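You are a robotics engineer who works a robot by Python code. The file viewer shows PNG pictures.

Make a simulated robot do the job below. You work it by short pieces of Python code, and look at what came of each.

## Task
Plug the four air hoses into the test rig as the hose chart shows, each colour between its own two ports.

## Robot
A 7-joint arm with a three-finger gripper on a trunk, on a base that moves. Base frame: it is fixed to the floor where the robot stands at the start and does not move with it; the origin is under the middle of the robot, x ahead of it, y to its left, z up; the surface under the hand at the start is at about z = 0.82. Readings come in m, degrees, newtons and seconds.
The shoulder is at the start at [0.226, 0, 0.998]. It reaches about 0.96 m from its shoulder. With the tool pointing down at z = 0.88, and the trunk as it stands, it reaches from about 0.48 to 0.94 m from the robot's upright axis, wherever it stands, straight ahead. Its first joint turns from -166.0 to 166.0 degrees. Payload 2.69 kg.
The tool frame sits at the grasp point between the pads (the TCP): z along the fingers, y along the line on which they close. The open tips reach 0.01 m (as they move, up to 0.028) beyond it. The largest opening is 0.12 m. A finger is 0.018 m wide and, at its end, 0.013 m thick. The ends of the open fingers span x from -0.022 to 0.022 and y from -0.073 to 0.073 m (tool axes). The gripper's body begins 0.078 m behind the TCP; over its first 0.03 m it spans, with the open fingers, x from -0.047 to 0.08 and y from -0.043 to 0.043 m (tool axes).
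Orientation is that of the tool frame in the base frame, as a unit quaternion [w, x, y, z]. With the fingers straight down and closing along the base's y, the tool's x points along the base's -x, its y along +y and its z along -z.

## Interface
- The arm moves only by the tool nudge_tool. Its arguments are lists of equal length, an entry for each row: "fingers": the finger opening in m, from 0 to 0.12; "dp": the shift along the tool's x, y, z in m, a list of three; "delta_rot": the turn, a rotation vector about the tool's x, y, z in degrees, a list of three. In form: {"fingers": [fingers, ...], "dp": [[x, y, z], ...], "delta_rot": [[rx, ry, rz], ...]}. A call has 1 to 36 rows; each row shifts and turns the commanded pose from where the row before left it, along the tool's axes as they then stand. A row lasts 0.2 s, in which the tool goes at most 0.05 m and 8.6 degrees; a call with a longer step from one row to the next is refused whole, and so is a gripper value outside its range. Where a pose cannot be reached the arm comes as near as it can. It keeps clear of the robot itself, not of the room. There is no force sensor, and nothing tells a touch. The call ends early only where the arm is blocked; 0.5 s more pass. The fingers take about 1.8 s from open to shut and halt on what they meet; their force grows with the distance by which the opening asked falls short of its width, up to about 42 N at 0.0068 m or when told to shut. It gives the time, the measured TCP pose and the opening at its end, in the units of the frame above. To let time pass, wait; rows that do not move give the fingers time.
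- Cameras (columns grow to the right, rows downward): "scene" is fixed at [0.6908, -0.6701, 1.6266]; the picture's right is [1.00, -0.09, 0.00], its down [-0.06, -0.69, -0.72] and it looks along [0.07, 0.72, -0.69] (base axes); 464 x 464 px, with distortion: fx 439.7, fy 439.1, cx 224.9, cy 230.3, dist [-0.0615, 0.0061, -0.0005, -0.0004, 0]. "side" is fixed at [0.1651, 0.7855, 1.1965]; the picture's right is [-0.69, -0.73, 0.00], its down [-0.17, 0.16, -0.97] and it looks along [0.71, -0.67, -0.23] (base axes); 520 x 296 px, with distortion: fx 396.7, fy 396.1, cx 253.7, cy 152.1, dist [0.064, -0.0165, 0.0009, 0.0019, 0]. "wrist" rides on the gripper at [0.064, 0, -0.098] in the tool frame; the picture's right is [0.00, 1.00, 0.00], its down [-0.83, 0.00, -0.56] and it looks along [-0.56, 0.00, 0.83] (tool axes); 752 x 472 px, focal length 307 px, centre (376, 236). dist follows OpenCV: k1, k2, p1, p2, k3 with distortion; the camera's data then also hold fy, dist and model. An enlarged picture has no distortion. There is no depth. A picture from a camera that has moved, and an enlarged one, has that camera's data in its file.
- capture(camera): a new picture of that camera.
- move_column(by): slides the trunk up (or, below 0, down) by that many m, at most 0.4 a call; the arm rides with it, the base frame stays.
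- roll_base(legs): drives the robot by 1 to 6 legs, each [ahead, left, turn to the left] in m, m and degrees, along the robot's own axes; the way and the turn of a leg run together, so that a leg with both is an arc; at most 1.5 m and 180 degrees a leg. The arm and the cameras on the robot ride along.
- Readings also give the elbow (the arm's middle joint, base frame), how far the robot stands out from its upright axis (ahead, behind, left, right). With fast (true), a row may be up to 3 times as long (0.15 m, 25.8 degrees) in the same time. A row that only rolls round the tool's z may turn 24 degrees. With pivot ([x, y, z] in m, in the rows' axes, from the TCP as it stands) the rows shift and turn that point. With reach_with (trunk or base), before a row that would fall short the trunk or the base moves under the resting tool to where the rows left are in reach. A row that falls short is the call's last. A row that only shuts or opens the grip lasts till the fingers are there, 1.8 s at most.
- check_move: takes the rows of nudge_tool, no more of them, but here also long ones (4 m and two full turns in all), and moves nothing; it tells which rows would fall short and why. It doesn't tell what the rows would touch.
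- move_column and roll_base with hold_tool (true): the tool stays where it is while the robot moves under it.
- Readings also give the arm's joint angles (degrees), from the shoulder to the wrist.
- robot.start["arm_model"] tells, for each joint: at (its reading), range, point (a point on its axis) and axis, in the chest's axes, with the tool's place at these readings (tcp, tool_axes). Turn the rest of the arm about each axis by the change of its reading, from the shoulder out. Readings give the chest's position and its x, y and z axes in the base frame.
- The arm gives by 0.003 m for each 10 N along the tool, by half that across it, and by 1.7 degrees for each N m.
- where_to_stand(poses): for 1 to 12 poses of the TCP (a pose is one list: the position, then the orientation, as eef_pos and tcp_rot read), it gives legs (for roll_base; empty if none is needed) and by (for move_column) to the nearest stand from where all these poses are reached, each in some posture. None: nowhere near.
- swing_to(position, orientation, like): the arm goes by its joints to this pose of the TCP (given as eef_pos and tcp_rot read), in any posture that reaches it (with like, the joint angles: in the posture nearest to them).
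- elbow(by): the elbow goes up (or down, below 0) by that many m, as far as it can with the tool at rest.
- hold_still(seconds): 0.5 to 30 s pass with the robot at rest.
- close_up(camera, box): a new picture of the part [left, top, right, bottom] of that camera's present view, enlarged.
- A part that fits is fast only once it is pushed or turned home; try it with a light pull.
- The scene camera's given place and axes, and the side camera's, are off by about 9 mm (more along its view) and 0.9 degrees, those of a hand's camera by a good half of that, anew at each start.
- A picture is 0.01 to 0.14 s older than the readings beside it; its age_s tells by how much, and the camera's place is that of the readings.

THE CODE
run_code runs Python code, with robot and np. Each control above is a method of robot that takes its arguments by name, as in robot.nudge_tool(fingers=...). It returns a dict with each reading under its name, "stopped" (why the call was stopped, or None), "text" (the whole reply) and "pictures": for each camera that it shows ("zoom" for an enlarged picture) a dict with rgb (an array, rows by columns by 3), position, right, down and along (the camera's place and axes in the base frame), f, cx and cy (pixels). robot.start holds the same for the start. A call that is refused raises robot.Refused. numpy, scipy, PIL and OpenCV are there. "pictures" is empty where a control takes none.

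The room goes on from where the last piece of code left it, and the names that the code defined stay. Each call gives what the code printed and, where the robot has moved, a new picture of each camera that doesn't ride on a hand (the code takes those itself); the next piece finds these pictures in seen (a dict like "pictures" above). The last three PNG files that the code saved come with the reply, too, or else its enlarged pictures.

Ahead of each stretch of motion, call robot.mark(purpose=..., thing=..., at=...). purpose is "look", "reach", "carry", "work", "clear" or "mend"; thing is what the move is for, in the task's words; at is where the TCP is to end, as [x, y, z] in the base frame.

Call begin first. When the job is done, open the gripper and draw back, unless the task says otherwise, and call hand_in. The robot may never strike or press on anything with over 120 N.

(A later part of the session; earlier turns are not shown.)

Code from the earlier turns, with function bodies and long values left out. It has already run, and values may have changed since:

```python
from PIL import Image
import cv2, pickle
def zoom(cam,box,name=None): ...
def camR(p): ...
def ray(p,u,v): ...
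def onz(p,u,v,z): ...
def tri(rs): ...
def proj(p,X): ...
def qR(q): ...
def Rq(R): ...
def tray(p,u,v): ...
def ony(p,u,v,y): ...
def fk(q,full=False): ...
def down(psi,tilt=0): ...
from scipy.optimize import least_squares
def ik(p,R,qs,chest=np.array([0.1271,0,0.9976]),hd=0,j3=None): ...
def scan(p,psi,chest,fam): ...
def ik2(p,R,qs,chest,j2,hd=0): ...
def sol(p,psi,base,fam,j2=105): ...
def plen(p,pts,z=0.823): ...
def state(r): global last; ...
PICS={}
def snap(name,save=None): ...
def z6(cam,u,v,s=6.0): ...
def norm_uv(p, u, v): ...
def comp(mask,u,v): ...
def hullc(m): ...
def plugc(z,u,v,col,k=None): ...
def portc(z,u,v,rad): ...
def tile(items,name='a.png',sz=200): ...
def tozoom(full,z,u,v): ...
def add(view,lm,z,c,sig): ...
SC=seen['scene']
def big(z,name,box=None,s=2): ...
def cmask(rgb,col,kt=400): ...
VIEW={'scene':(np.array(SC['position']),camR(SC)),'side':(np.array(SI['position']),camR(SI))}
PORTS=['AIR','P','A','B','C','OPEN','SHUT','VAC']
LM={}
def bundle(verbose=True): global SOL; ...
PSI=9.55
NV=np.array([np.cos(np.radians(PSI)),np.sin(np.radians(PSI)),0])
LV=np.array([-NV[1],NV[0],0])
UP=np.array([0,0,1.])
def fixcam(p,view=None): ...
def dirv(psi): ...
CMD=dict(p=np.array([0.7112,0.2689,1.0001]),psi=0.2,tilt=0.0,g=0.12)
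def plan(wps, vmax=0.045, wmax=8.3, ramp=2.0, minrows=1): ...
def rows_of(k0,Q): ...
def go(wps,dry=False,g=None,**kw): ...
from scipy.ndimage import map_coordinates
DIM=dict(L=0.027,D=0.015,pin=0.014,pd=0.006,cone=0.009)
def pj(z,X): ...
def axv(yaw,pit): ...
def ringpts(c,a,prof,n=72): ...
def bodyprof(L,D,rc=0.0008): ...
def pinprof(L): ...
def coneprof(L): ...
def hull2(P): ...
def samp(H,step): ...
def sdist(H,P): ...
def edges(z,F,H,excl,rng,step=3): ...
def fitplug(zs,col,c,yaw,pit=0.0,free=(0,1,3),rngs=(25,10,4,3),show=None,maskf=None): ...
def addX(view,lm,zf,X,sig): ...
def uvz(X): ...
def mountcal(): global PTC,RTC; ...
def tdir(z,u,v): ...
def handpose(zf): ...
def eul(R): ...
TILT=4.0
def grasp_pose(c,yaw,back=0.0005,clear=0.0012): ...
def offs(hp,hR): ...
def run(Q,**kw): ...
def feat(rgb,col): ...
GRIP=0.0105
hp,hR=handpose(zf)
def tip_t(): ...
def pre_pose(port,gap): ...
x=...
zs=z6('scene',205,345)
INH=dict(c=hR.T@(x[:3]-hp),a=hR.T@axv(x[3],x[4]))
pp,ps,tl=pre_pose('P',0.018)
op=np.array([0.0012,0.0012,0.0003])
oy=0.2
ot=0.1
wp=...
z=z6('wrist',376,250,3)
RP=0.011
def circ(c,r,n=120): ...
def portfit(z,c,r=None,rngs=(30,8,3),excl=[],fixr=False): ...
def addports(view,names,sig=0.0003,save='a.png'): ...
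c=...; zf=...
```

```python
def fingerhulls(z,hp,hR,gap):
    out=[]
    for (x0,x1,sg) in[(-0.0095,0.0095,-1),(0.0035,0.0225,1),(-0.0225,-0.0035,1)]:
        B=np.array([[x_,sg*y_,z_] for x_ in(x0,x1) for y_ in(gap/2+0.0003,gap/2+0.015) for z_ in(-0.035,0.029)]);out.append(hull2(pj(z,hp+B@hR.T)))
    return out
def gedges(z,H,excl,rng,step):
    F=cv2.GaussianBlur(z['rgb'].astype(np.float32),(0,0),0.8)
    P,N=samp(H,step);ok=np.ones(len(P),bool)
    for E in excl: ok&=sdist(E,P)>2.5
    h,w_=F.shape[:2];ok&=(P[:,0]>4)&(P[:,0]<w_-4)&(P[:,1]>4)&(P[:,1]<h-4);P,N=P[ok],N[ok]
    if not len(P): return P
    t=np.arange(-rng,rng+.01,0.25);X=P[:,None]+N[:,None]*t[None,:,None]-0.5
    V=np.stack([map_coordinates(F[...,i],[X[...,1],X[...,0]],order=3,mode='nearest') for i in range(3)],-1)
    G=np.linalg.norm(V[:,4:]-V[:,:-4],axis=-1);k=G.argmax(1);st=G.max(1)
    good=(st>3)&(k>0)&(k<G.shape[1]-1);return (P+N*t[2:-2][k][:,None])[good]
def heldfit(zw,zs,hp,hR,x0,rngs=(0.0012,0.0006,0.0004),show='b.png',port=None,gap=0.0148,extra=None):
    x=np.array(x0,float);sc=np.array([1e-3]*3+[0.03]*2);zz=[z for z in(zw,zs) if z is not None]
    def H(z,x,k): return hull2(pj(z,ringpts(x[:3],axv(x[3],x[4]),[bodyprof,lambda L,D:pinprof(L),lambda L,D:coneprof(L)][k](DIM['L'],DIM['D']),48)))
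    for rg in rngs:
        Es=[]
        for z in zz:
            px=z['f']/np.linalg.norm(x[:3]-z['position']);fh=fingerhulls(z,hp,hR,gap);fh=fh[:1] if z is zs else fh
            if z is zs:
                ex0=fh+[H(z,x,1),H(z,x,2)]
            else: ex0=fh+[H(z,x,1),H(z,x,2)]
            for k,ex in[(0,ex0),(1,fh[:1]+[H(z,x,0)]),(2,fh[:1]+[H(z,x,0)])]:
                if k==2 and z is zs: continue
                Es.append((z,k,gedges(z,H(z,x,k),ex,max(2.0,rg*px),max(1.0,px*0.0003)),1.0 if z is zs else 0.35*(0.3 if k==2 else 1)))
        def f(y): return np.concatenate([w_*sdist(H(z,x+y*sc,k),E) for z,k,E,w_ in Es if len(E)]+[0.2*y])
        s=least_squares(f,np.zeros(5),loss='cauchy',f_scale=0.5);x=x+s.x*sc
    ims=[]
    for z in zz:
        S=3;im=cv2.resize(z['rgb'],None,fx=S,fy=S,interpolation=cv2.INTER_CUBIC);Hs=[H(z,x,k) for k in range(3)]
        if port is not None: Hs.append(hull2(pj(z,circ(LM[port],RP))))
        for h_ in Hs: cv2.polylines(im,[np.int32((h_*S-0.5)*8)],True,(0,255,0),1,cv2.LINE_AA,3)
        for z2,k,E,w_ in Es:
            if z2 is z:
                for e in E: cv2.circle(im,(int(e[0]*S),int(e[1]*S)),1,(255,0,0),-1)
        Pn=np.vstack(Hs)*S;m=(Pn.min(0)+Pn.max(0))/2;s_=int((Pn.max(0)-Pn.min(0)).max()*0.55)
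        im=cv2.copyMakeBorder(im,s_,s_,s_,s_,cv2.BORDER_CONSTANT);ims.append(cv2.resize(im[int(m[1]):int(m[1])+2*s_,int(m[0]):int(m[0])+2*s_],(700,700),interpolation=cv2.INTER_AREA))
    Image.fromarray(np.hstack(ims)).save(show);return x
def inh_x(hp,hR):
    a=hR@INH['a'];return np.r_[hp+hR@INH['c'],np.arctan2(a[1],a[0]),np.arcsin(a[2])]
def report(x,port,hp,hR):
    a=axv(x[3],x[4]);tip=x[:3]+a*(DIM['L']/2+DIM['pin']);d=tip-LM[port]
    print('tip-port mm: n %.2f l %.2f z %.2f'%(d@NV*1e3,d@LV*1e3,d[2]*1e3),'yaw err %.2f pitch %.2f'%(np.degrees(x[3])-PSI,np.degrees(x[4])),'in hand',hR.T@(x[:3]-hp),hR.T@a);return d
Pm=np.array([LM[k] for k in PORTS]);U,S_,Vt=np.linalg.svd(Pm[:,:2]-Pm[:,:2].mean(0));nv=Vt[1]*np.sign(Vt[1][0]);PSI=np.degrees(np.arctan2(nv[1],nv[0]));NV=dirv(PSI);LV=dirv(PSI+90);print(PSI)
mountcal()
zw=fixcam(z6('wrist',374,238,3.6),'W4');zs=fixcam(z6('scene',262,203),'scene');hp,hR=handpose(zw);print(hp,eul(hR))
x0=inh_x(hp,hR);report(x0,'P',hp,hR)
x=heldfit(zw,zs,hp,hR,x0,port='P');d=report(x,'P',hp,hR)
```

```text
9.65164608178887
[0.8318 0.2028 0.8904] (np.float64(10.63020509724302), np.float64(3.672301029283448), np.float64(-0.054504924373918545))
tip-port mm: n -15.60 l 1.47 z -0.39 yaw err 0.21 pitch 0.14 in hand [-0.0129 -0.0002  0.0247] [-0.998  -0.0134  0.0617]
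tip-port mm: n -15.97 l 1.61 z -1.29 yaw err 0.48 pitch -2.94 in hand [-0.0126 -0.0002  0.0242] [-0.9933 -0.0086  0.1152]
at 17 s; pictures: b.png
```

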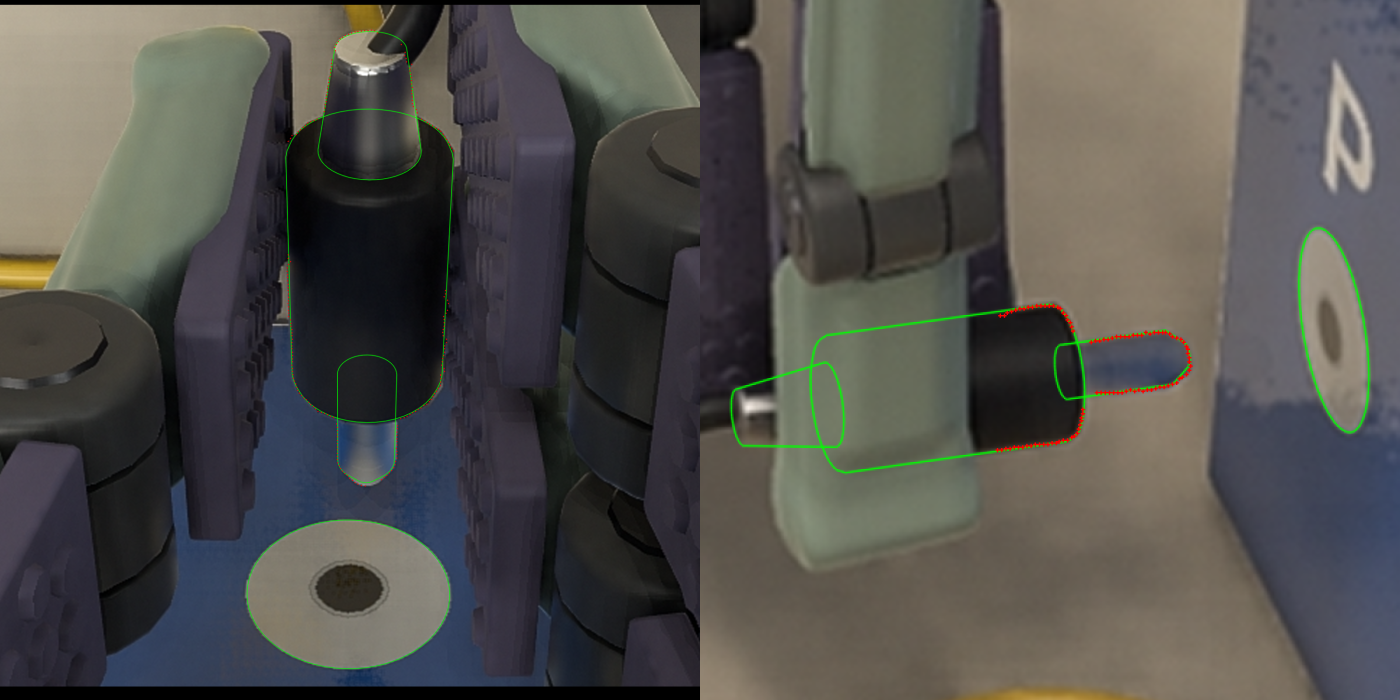

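```python
def aligned(x,port,hp,hR,n,dl=0,dz=0,rot=1.0):
    a=axv(x[3],x[4]);tip=x[:3]+a*(DIM['L']/2+DIM['pin'])
    ps=CMD['psi']-rot*((np.degrees(x[3])-PSI+180)%360-180);tl=CMD['tilt']-rot*np.degrees(x[4])
    dR=down(ps,tl)@down(CMD['psi'],CMD['tilt']).T
    p=LM[port]+NV*n+LV*dl+UP*dz-dR@(tip-hp)
    return p+CMD['p']-hp,ps,tl
def setinh(x,hp,hR): INH.update(c=hR.T@(x[:3]-hp),a=hR.T@axv(x[3],x[4]))
setinh(x,hp,hR)
p_,ps,tl=aligned(x,'P',hp,hR,-0.003)
robot.mark(purpose='work',thing='black hose, plug into VALVES P',at=(p_+NV*0.017).tolist())
r=go([(p_,ps,GRIP,tl)],g=GRIP,vmax=0.008,wmax=2,ramp=1.5)
def measure(view,port,others,show='b.png',scene=True,rngs=(0.0012,0.0006,0.0004)):
    global x,hp,hR,zw,zs
    snap(view,'w.png')
    P_=PICS[view];VIEW[view]=(np.array(P_['position']),camR(P_));f0=fixcam(P_);hp,hR=handpose(f0);x0=inh_x(hp,hR)
    for lm in [port]+others:
        u,v=proj(f0,LM[lm]);zf=fixcam(z6('wrist',u,v));a=axv(x0[3],x0[4])
        ex=[hull2(pj(zf,ringpts(x0[:3],a,[(s_,r_+0.0008) for s_,r_ in pr],24))) for pr in(bodyprof(DIM['L'],DIM['D']),pinprof(DIM['L']))]+fingerhulls(zf,hp,hR,0.014)
        c,r_,q,H=portfit(zf,LM[lm],excl=ex);print('  ',lm,'d mm',np.round([(c-LM[lm])@LV*1e3,(c-LM[lm])[2]*1e3],2),'r %.3f'%(r_*1e3),'inl %.2f'%q)
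        if abs(r_-RP)<0.0004 and q>0.5: addX(view,lm,zf,c,0.0003)
        else: print('   (not used)')
    bundle(False)
    v_=view if view in SOL['C'] else None
    zw=fixcam(z6('wrist',374,232,3.8),v_);hp,hR=handpose(zw);x0=inh_x(hp,hR)
    zs=fixcam(z6('scene',*proj(fixcam(SC,'scene'),x0[:3]+NV*0.01)),'scene') if scene else None
    print('hand',hp,np.round(eul(hR),2));report(x0,port,hp,hR)
    x=heldfit(zw,zs,hp,hR,x0,port=port,show=show,rngs=rngs);return report(x,port,hp,hR)
d=measure('W5','P',['B','C'])
```

```text
t 17.7 pos [0.8432 0.2032 0.8899] psi 9.99 z-axis [ 0.1103  0.0217 -0.9937] gap 0.0148 q [-49.2, 100.4, 78.0, 109.3, 82.3, 95.7, 108.6] elbow [0.6193, 0.4963, 1.069] base [0.1379, 0.2525, 0.1] chest [0.2638, 0.2523, 0.9963] stopped None
   rows 3 meas-cmd mm [ 0.6496  0.7947 -0.307 ]
   P d mm [ 1.52 -0.9 ] r 11.084 inl 0.98
   B d mm [ 0.9  -0.83] r 11.098 inl 0.90
   C d mm [ 0.55 -0.79] r 11.143 inl 0.85
hand [0.8434 0.2035 0.8894] [10.1   6.4  -0.03]
tip-port mm: n -2.86 l -0.31 z -0.03 yaw err -0.05 pitch -0.21 in hand [-0.0126 -0.0002  0.0242] [-0.9933 -0.0086  0.1152]
tip-port mm: n -3.04 l -0.26 z 0.30 yaw err -0.04 pitch -0.02 in hand [-0.0124 -0.0002  0.0239] [-0.9937 -0.0084  0.1119]
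at 18 s; pictures: scene, side, w.png, b.png
```

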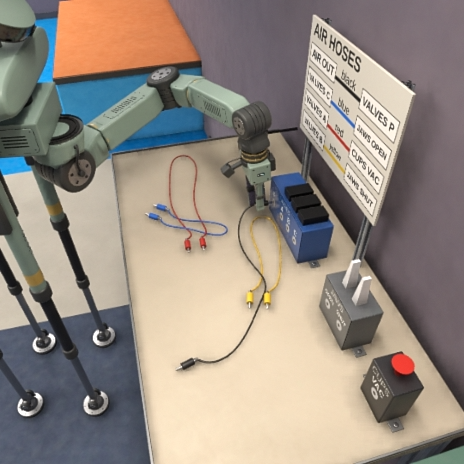

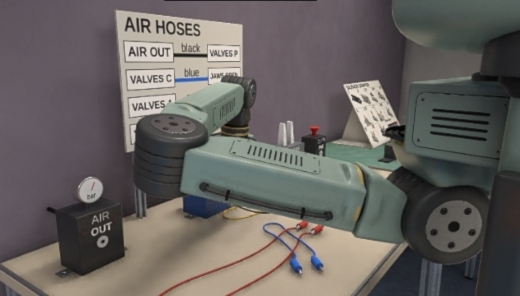

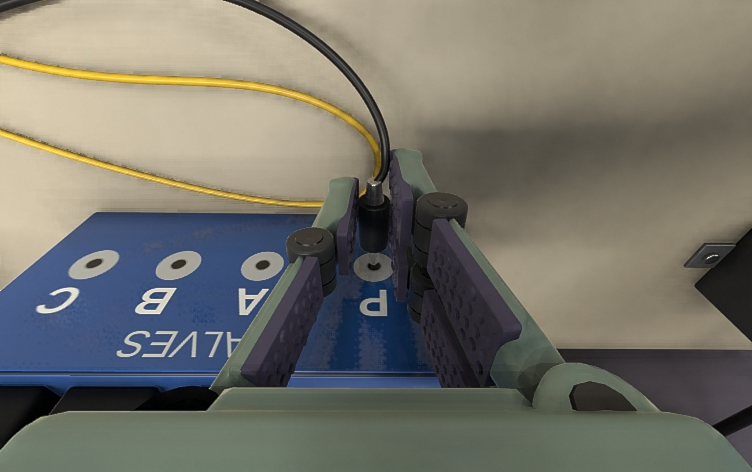

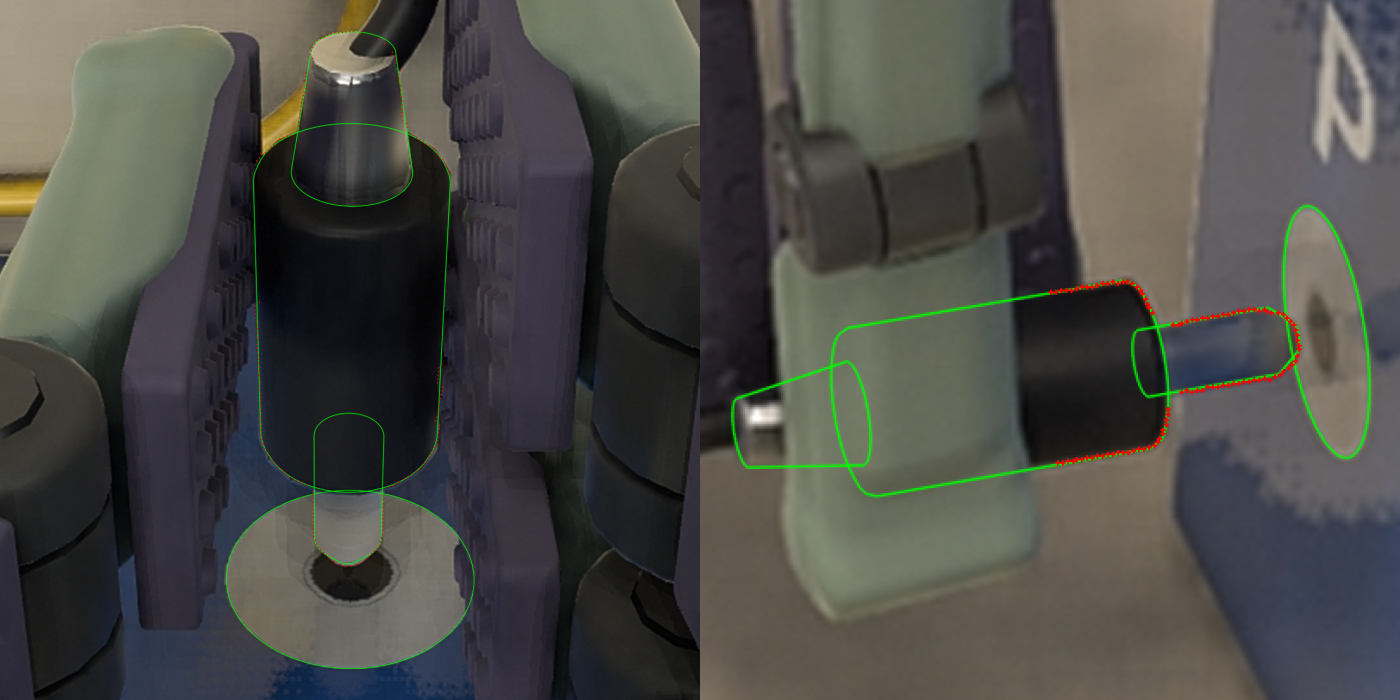

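```python
setinh(x,hp,hR)
p_,ps,tl=aligned(x,'P',hp,hR,0.0160,rot=0)
p_in,_,_=aligned(x,'P',hp,hR,0.0,rot=0)
r=go([(p_in,ps,GRIP,tl),(p_,ps,GRIP,tl)],g=GRIP,vmax=0.005,ramp=1.0)
d=measure('W6','P',['B','C'],rngs=(0.002,0.001,0.0004))
```

```text
t 19.1 pos [0.8579 0.2064 0.8897] psi 10.11 z-axis [ 0.1006  0.0189 -0.9948] gap 0.0148 q [-48.1, 100.2, 78.8, 105.9, 82.6, 95.8, 111.0] elbow [0.6281, 0.4911, 1.0663] base [0.1379, 0.2525, 0.1] chest [0.2634, 0.2523, 0.9964] stopped None
   rows 5 meas-cmd mm [-3.3736  0.5442 -0.2091]
   P d mm [-0.39 -2.31] r 10.906 inl 0.97
   B d mm [-1.14 -2.79] r 11.096 inl 0.93
   C d mm [-1.51 -2.91] r 11.137 inl 0.88
hand [0.8586 0.2066 0.8881] [10.08  5.95 -0.01]
tip-port mm: n 12.27 l 0.34 z -0.83 yaw err -0.05 pitch -0.47 in hand [-0.0124 -0.0002  0.0239] [-0.9937 -0.0084  0.1119]
tip-port mm: n 12.14 l 0.05 z 0.27 yaw err -0.65 pitch 1.09 in hand [-0.0123 -0.0002  0.0236] [-0.9962 -0.0188  0.0848]
at 19 s; pictures: scene, side, w.png, b.png
```

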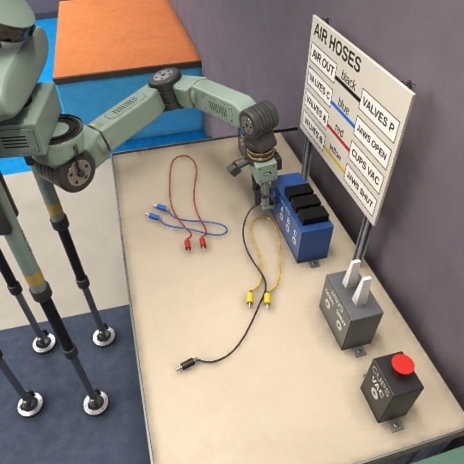

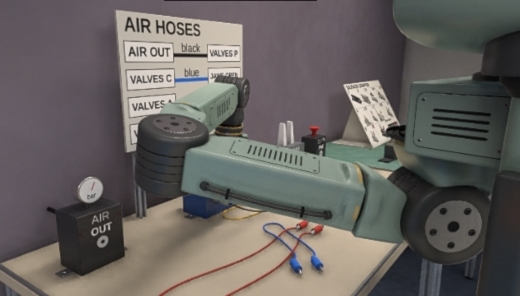

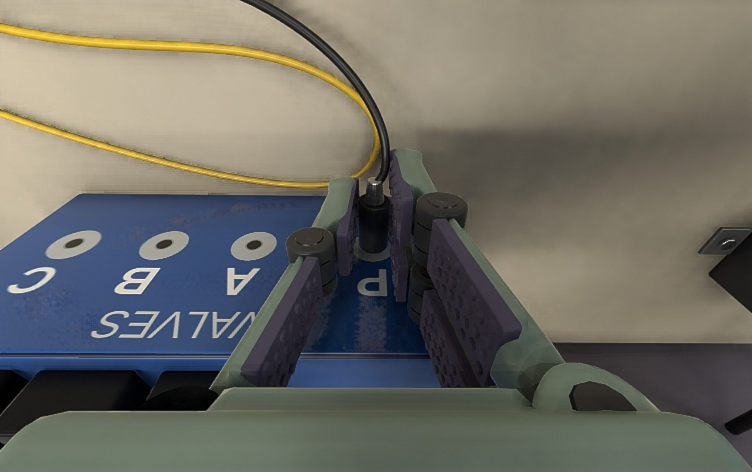

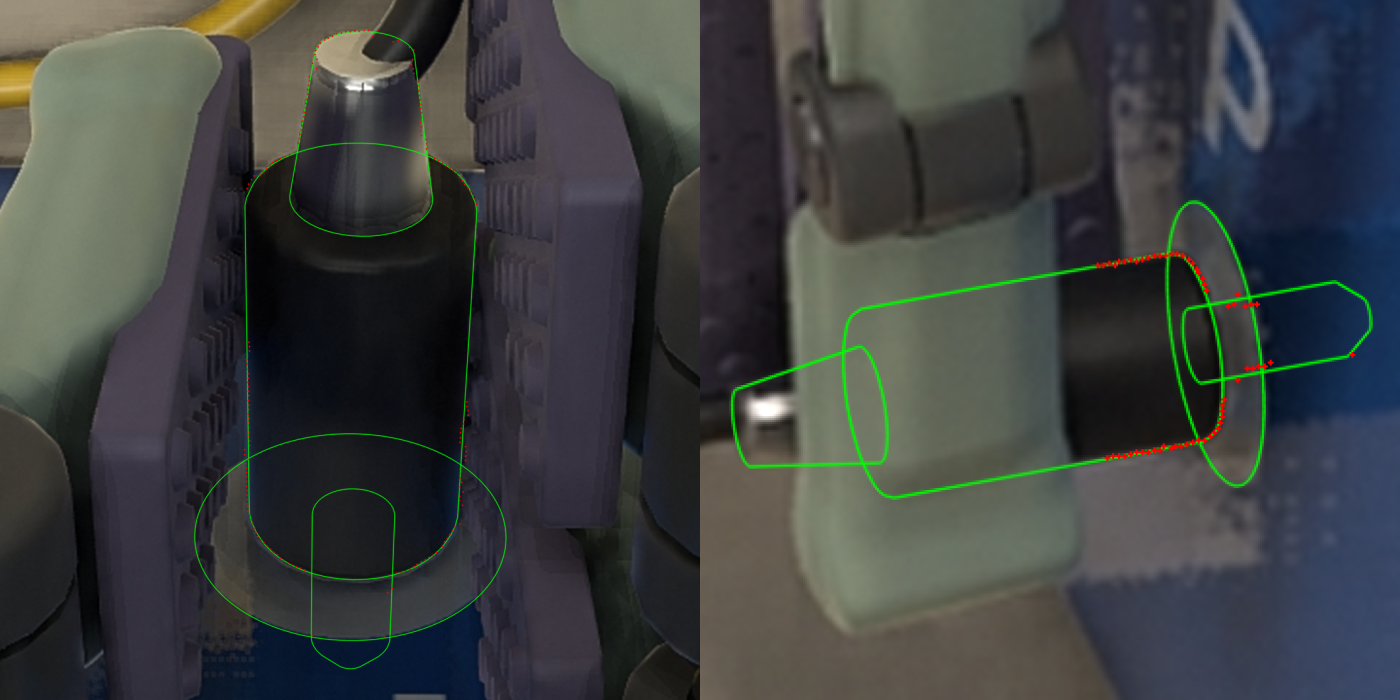

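```python
c=CMD['p'].copy()
r=run(np.array([np.r_[c+NV*k,CMD['psi'],GRIP,CMD['tilt']] for k in(0.0015,0.003)]))
d=measure('W7','P',['B','C'],rngs=(0.001,0.0006,0.0004))
```

```text
t 19.6 pos [0.8592 0.2073 0.8905] psi 10.00 z-axis [ 0.0988  0.0167 -0.995 ] gap 0.0148 q [-48.0, 100.2, 78.8, 105.5, 82.6, 95.7, 111.4] elbow [0.6263, 0.4895, 1.0649] base [0.1379, 0.2525, 0.1] chest [0.2633, 0.251, 0.9977] stopped None
   rows 2 meas-cmd mm [-5.0312  0.9412  0.5909]
   P d mm [ 1.09 -1.93] r 10.944 inl 1.00
   B d mm [-0.46 -2.4 ] r 11.166 inl 0.88
   C d mm [-1.22 -2.52] r 11.220 inl 0.78
hand [0.86   0.207  0.8877] [10.05  5.97 -0.04]
tip-port mm: n 14.02 l 0.32 z -0.94 yaw err -0.09 pitch -0.46 in hand [-0.0124 -0.0002  0.0239] [-0.9937 -0.0084  0.1119]
tip-port mm: n 13.92 l 0.06 z 0.12 yaw err -0.65 pitch 1.01 in hand [-0.0124 -0.0002  0.0235] [-0.9961 -0.0183  0.0864]
at 20 s; pictures: scene, side, w.png, b.png
```

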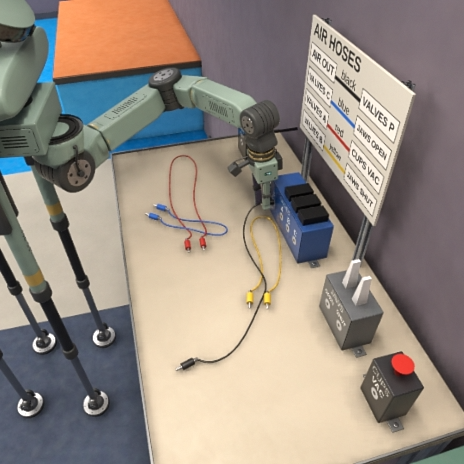

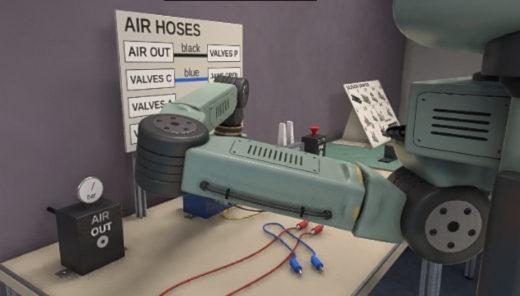

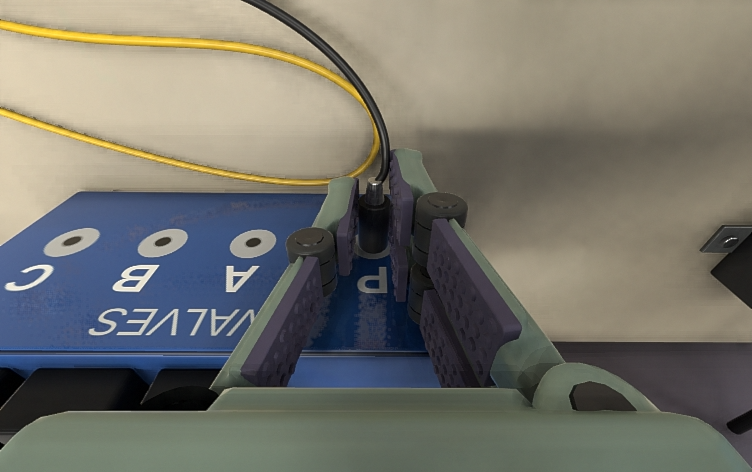

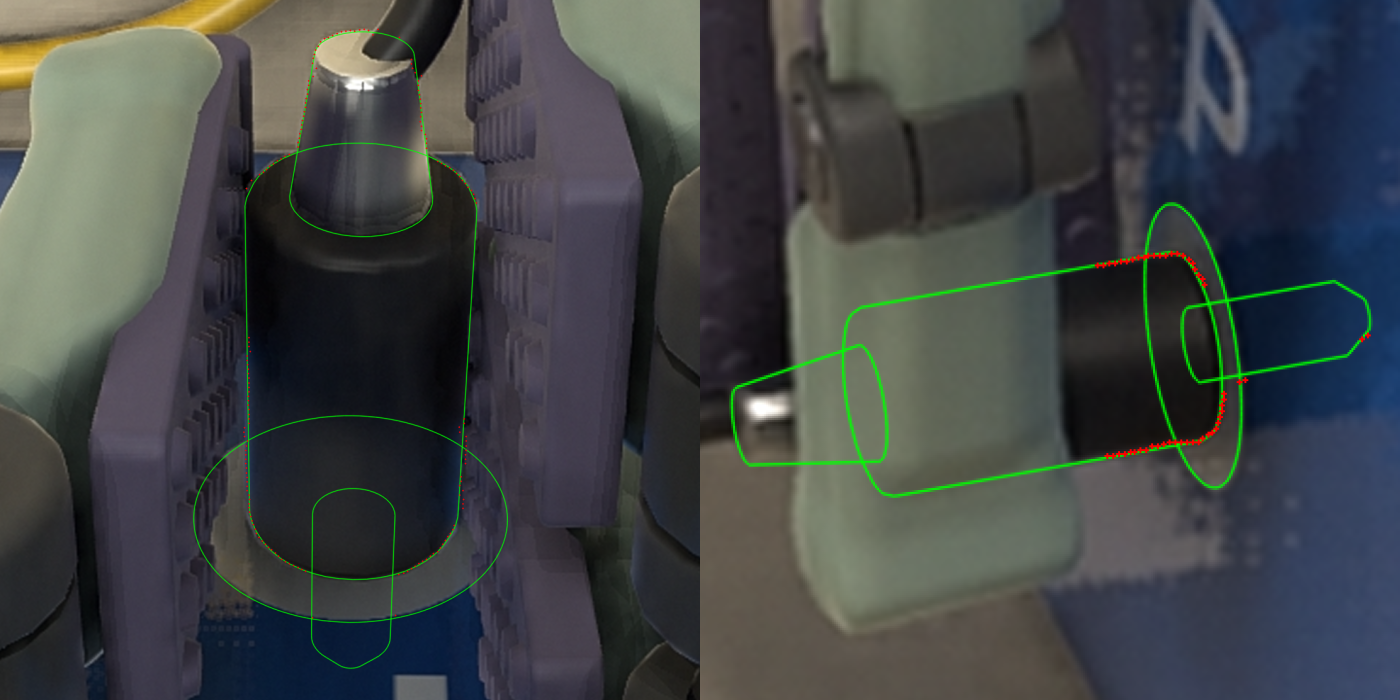

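```python
c=CMD['p'].copy()
r=run(np.array([np.r_[c+NV*k,CMD['psi'],GRIP,CMD['tilt']] for k in(0.0015,)]))
d=measure('W8','P',['B','C'],rngs=(0.0006,0.0004))
```

```text
t 20.0 pos [0.8593 0.2073 0.8906] psi 9.88 z-axis [ 0.0988  0.0166 -0.995 ] gap 0.0148 q [-47.9, 100.2, 78.9, 105.2, 82.4, 95.8, 111.5] elbow [0.6263, 0.4895, 1.0649] base [0.1378, 0.2525, 0.1] chest [0.2629, 0.251, 0.9977] stopped None
   rows 1 meas-cmd mm [-6.4099  0.6897  0.6909]
   P d mm [-1.31  2.41] r 10.639 inl 1.00
   B d mm [0.13 2.16] r 10.862 inl 0.95
   C d mm [0.67 2.11] r 10.913 inl 0.90
hand [0.8604 0.207  0.8881] [ 9.97  5.55 -0.05]
tip-port mm: n 13.96 l 0.30 z -0.94 yaw err -0.17 pitch -0.87 in hand [-0.0124 -0.0002  0.0239] [-0.9937 -0.0084  0.1119]
tip-port mm: n 13.80 l 0.06 z 0.11 yaw err -0.68 pitch 0.41 in hand [-0.0123 -0.0002  0.0235] [-0.9958 -0.0174  0.0896]
at 20 s; pictures: scene, side, w.png, b.png
```

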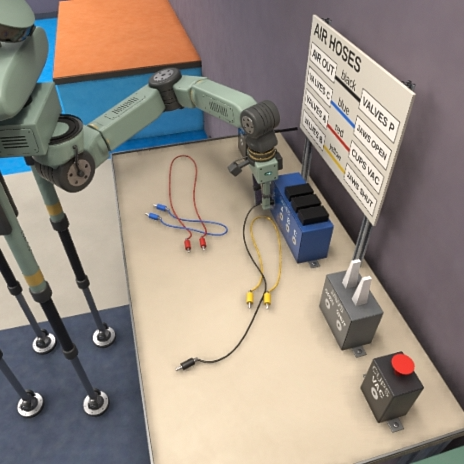

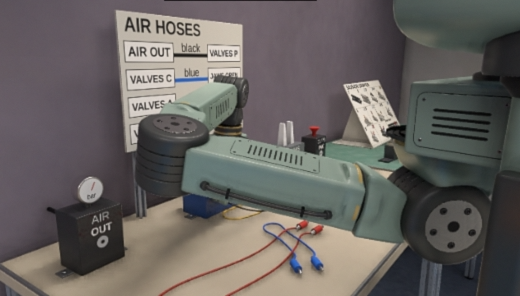

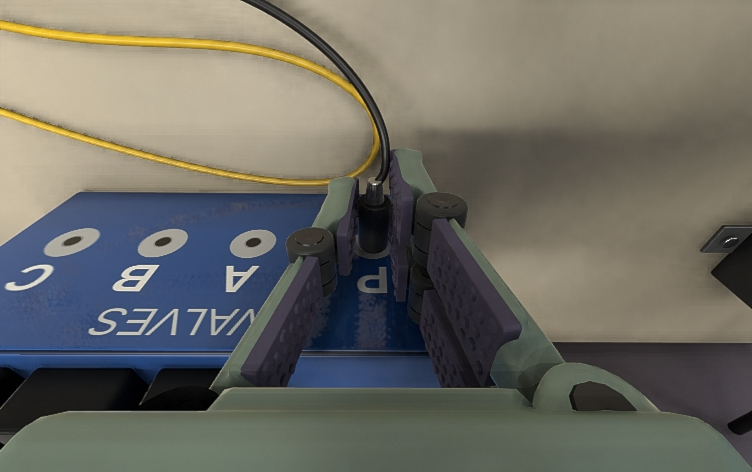

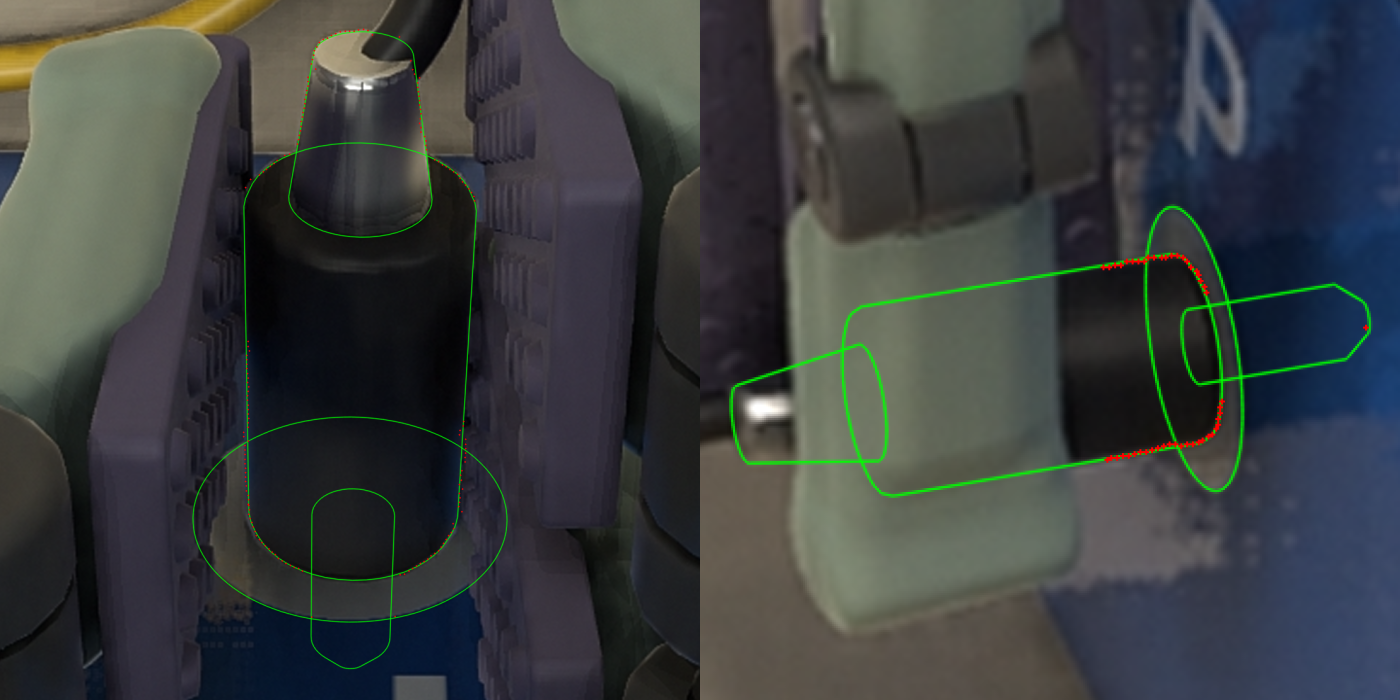

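```python
c=CMD['p'].copy()
r=run(np.array([np.r_[c-NV*k,CMD['psi'],GRIP,CMD['tilt']] for k in(0.005,0.0086)]))
d=measure('W9','P',['B','C'],rngs=(0.001,0.0006,0.0004))
```

```text
t 20.6 pos [0.8589 0.2072 0.89  ] psi 10.13 z-axis [ 0.1149  0.0162 -0.9932] gap 0.0148 q [-48.4, 100.2, 78.7, 106.5, 83.1, 95.3, 110.8] elbow [0.6213, 0.4954, 1.066] base [0.1389, 0.2497, 0.2] chest [0.265, 0.2519, 0.9965] stopped None
   rows 2 meas-cmd mm [1.6683 2.0316 0.0909]
   P d mm [0.38 0.36] r 10.873 inl 0.97
   B d mm [-0.08 -0.01] r 11.066 inl 0.92
   C d mm [-0.4  -0.15] r 11.122 inl 0.78
hand [0.86   0.2069 0.8876] [10.11  6.54 -0.2 ]
tip-port mm: n 13.97 l 0.33 z -0.82 yaw err -0.05 pitch 0.11 in hand [-0.0124 -0.0002  0.0239] [-0.9937 -0.0084  0.1119]
tip-port mm: n 13.71 l 0.09 z 0.21 yaw err -0.54 pitch 1.14 in hand [-0.0122 -0.0002  0.0234] [-0.9954 -0.017   0.094 ]
at 21 s; pictures: scene, side, w.png, b.png
```

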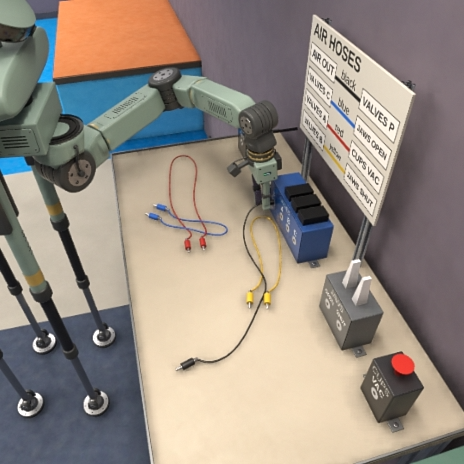

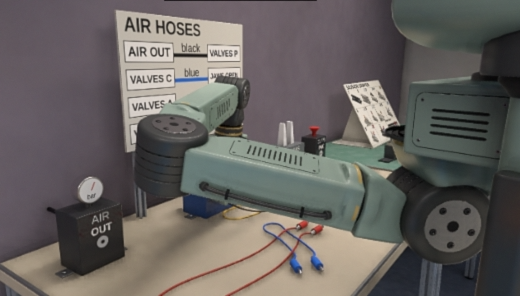

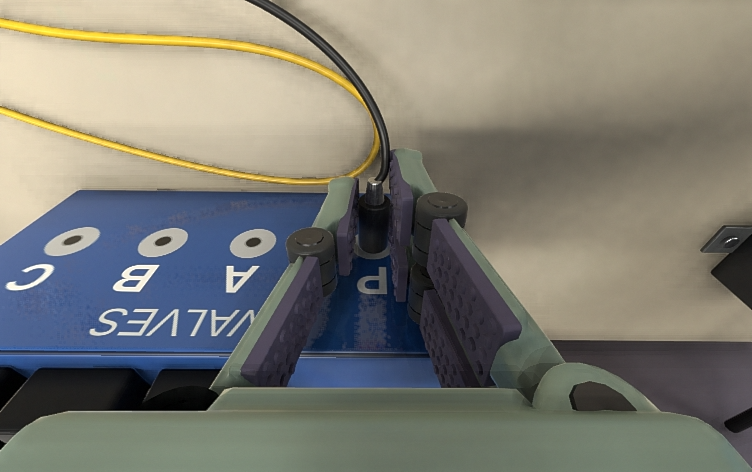

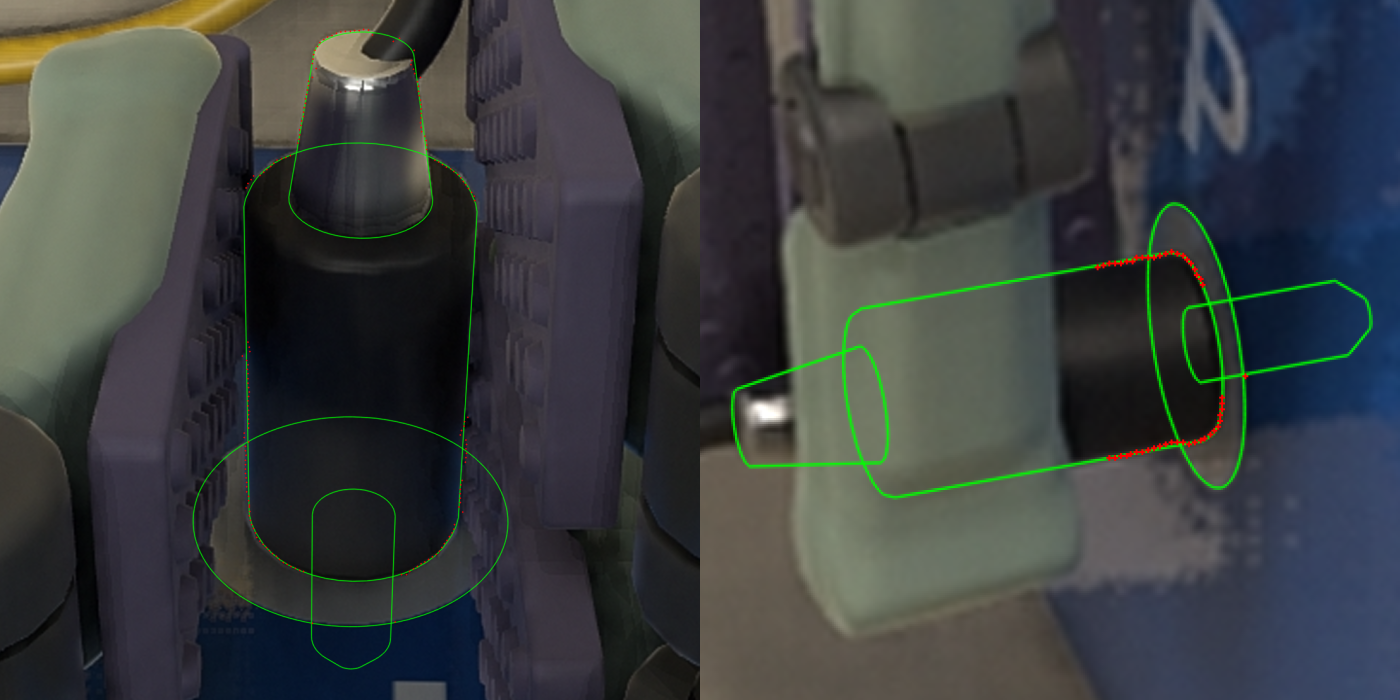

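```python
def scene_plug(col,uv,yaw,show='a.png'):
    z=z6('scene',*uv);zf=fixcam(z,'scene');c0=onz(zf,*tozoom(SC,z,*uv),SOL['zp'])
    x,e=fitplug([zf],col,c0,yaw,rngs=(60,30,12,6),show=show);print(col,x[:3],np.degrees(x[3]));return x[:3],np.degrees(x[3])
def feat(rgb,col):
    f=cv2.GaussianBlur(rgb.astype(np.float32),(0,0),0.9);r,g,b=f[...,0],f[...,1],f[...,2]
    return {'r':r-g,'y':g-b,'b':b-r,'k':-(r-b)*2-(r+g+b)/3}[col]
ck,yk=scene_plug('k',(187,364.5),205)
big(z6('scene',258,290),'b.png')
big(zoom('scene',[150,170,350,390]),'c.png')
```

```text
k [ 0.6442 -0.2224  0.8237] 206.20687545072005
at 21 s; pictures: a.png, b.png, c.png
```

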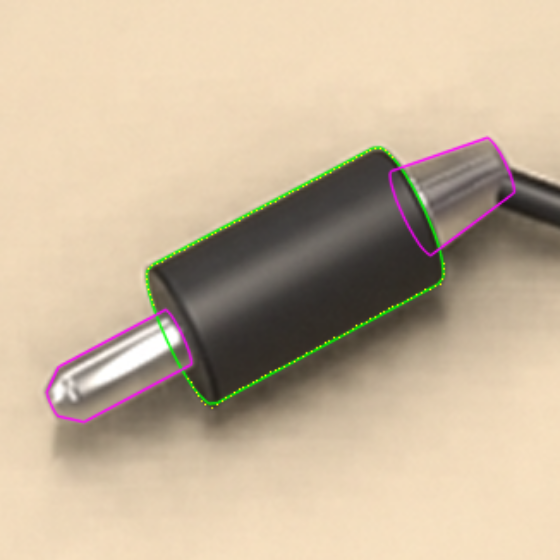

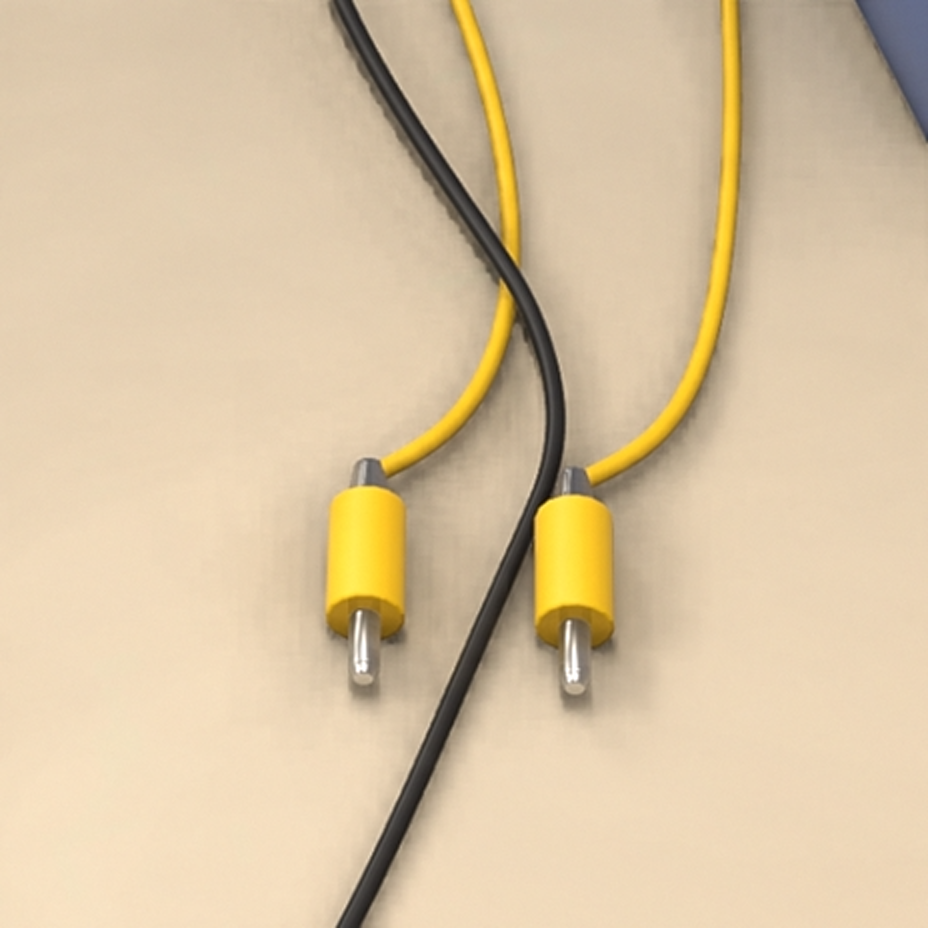

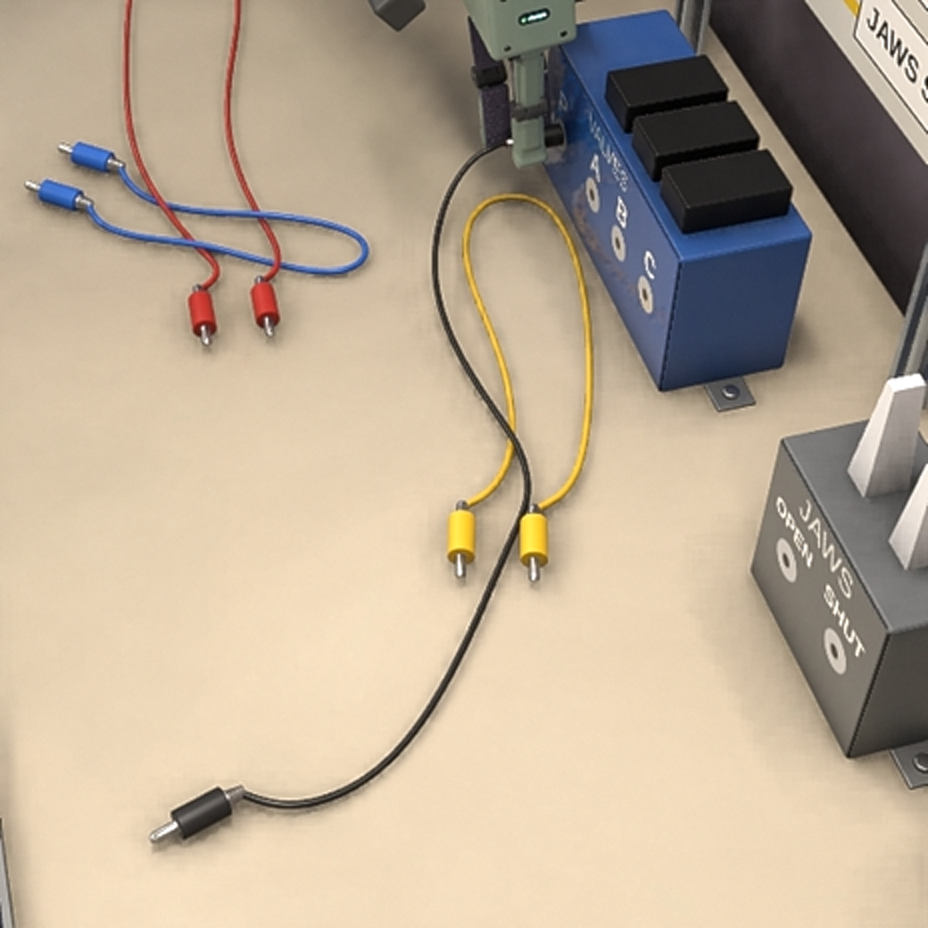

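```python
OPEN=0.040;SIDE=0.006
def leave_and_hover(c,yaw,via,thing,opening=OPEN,side=SIDE,h=0.04,dry=False,op=np.array([0.001,0.001,0.0])):
    gp=grasp_pose(c,yaw,back=0.0,clear=0.0008);hv=gp+op+dirv(yaw+90)*side+UP*h;c0=CMD['p'].copy()
    wp=[(c0+UP*0.03-NV*0.008,CMD['psi'],opening),(c0+UP*0.06-NV*0.04,CMD['psi']+np.sign(yaw-CMD['psi'])*10,opening)]+via+[(hv,yaw,opening,TILT)]
    if dry: return go(wp,dry=True,g=opening)
    robot.mark(purpose='reach',thing=thing,at=gp.tolist())
    return go(wp,g=opening)
def release(thing,opening=OPEN):
    robot.mark(purpose='clear',thing=thing,at=(CMD['p']+UP*0.06-NV*0.04).tolist())
    return run(np.array([np.r_[CMD['p'],CMD['psi'],opening,CMD['tilt']]]))
via=[(np.array([0.70,-0.10,0.95]),160,OPEN)]
Q=leave_and_hover(ck,yk,via,'',dry=True)
release('black hose, plug in VALVES P')
r=leave_and_hover(ck,yk,via,'black hose, second plug')
def look_plug(view,col,c,yaw,show='b.png',free=(0,1,3)):
    global x,hp,hR
    P_=snap(view,'w.png');f0=fixcam(P_);u,v=proj(f0,c);zf=fixcam(z6('wrist',u,v,4.5));hp,hR=handpose(zf)
    best=None
    for dx in(-0.002,0,0.002):
        xx,e=fitplug([zf],col,np.r_[c[:2],SOL['zp']]+dirv(yaw)*dx,yaw,free=free,rngs=(30,14,6,3))
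        print('  ',xx[:3],round(np.degrees(xx[3]),2));best=xx if best is None else np.vstack([best,xx])
    xm=np.median(best,0);x,e=fitplug([zf],col,xm[:3],np.degrees(xm[3]),free=free,rngs=(4,3),show=show)
    print('plug',x[:3],'yaw %.2f'%np.degrees(x[3]),'vs expected',(x[:3]-c)*1e3,'in tool',hR.T@(x[:3]-hp),'hand',hp,np.round(eul(hR),2))
look_plug('W10','k',ck,yk)
big(z6('scene',268,205),'c.png')
```

```text
27 rows every row is in reach
t 21.6 pos [0.857  0.2064 0.8895] psi 10.13 z-axis [ 0.1149  0.0162 -0.9932] gap 0.0399 q [-48.6, 100.2, 78.6, 106.9, 83.1, 95.2, 110.6] elbow [0.624, 0.4937, 1.0645] base [0.1385, 0.2497, 0.2] chest [0.2645, 0.2519, 0.9966] stopped None
   rows 1 meas-cmd mm [-0.2317  1.2316 -0.4091]
t 27.5 pos [ 0.6563 -0.2187  0.8868] psi -153.87 z-axis [-0.0591 -0.0281 -0.9979] gap 0.0399 q [11.8, 109.8, 92.9, 87.2, 67.0, 86.2, -124.0] elbow [0.69, 0.1476, 1.1189] base [0.1385, 0.2497, 0.2] chest [0.2644, 0.2514, 1.0005] stopped None
   rows 27 meas-cmd mm [-1.3139  3.3249  0.1304]
   [ 0.6456 -0.2213  0.8237] 209.5
   [ 0.6456 -0.2213  0.8237] 209.49
   [ 0.6456 -0.2213  0.8237] 209.49
plug [ 0.6456 -0.2213  0.8237] yaw 209.49 vs expected [1.3604 1.104  0.    ] in tool [-0.0086 -0.0046  0.06  ] hand [ 0.6589 -0.2201  0.883 ] [-153.88    3.66   -0.16]
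at 27 s; pictures: scene, side, w.png, b.png, c.png
```

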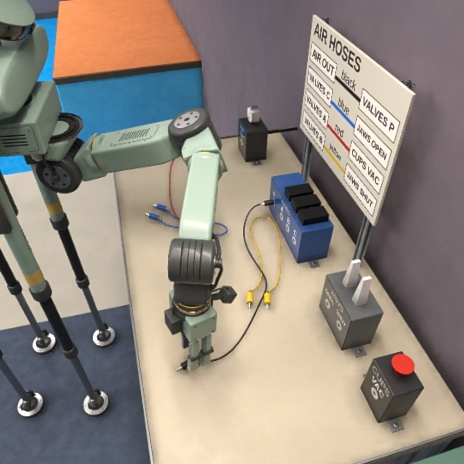

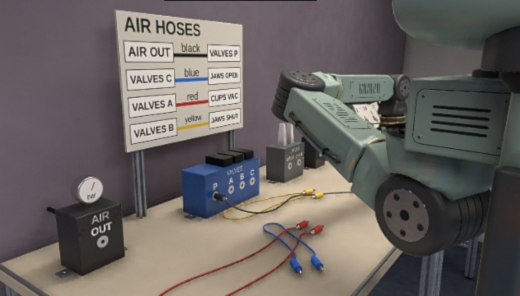

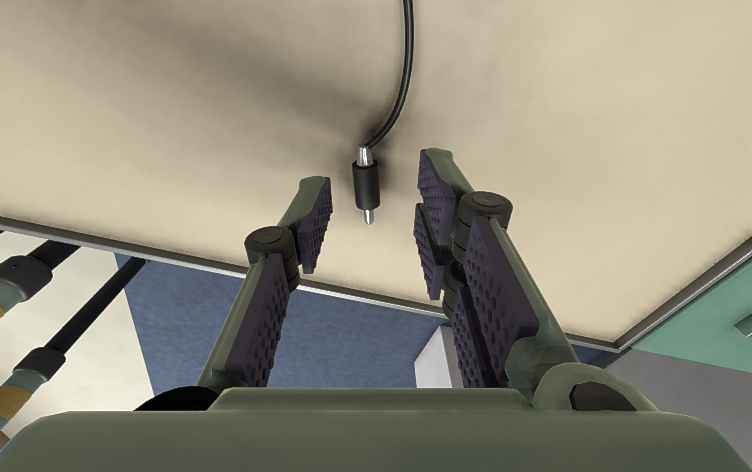

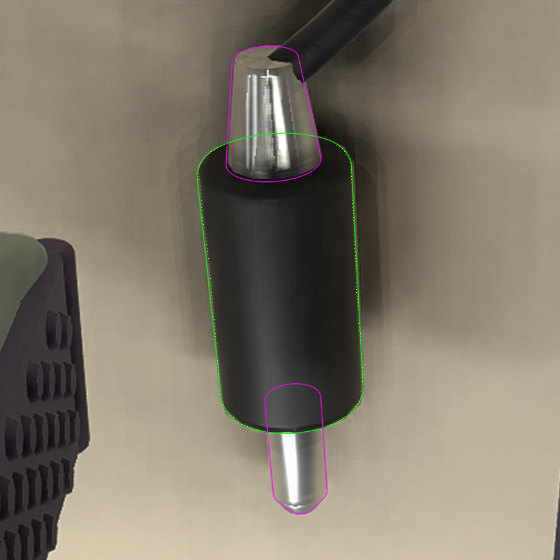

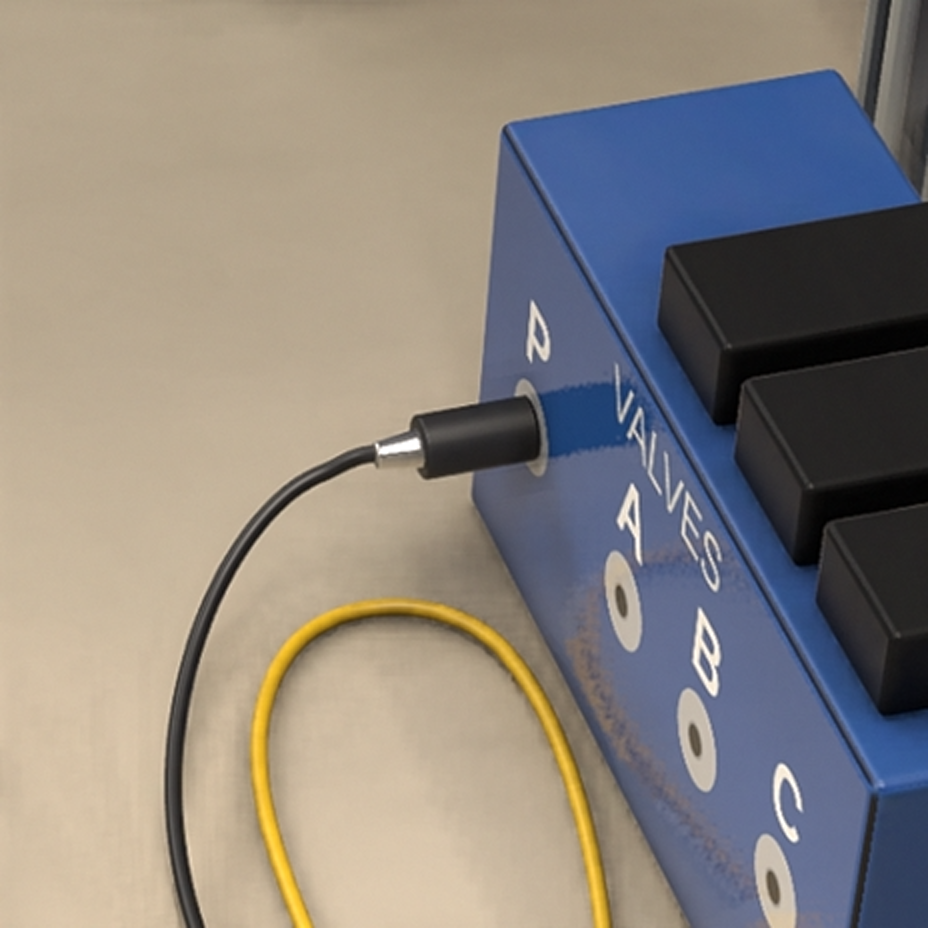

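```python
f0=fixcam(PICS['W10']);u,v=proj(f0,x[:3]);zf=fixcam(z6('wrist',u,v,4.5));hp,hR=handpose(zf)
for dz in(0,-0.003):
    o=zf['position'];c0=o+(x[:3]-o)*(1-dz/(o[2]-x[2]))
    xx,e=fitplug([zf],'k',c0,209.5,free=(0,1,2,3),rngs=(8,4,3),show='b.png');print(xx[:3],np.degrees(xx[3]),hR.T@(xx[:3]-hp))
print(SOL['mount']*1e3,SOL['zp'],SOL['zport'])
for k,p in PICS.items():
    if k in SOL['C']:
        h_,R_=handpose(fixcam(p,k));h2,_=handpose(fixcam(p));print(k,np.round((h_-p['tcp'])*1e3,1),np.round((h_-h2)*1e3,1))
```

```text
[ 0.6442 -0.222   0.8214] 209.33306020224077 [-0.01   -0.0046  0.0624]
[ 0.6443 -0.222   0.8214] 209.34311094715494 [-0.01   -0.0046  0.0624]
[ 1.757   0.7249 -1.5571  4.3472  0.2639 -0.7349] 0.8237281885080235 0.8661439436264556
W1 [-0.2  0.7 -1.7] [-0.5  1.1 -0.1]
W0 [-0.6  0.9 -2.1] [0.5 0.1 0. ]
W2 [ 0.1 -0.9 -0.8] [0.1 0.1 0.1]
W4 [-0.5 -1.1 -2.2] [-0.7 -0.2 -0.5]
W5 [ 0.2  0.3 -1.1] [ 0.4 -1.  -0.1]
W6 [ 0.6  0.2 -1.7] [0.2 0.4 1.4]
W7 [ 1.  -0.3 -2.5] [ 1.4 -0.8  0.5]
W8 [ 1.1 -0.3 -2.4] [-1.5  0.9 -0.3]
W9 [ 1.1 -0.3 -2.4] [ 0.2 -0.3 -0.5]
at 27 s; pictures: b.png
```

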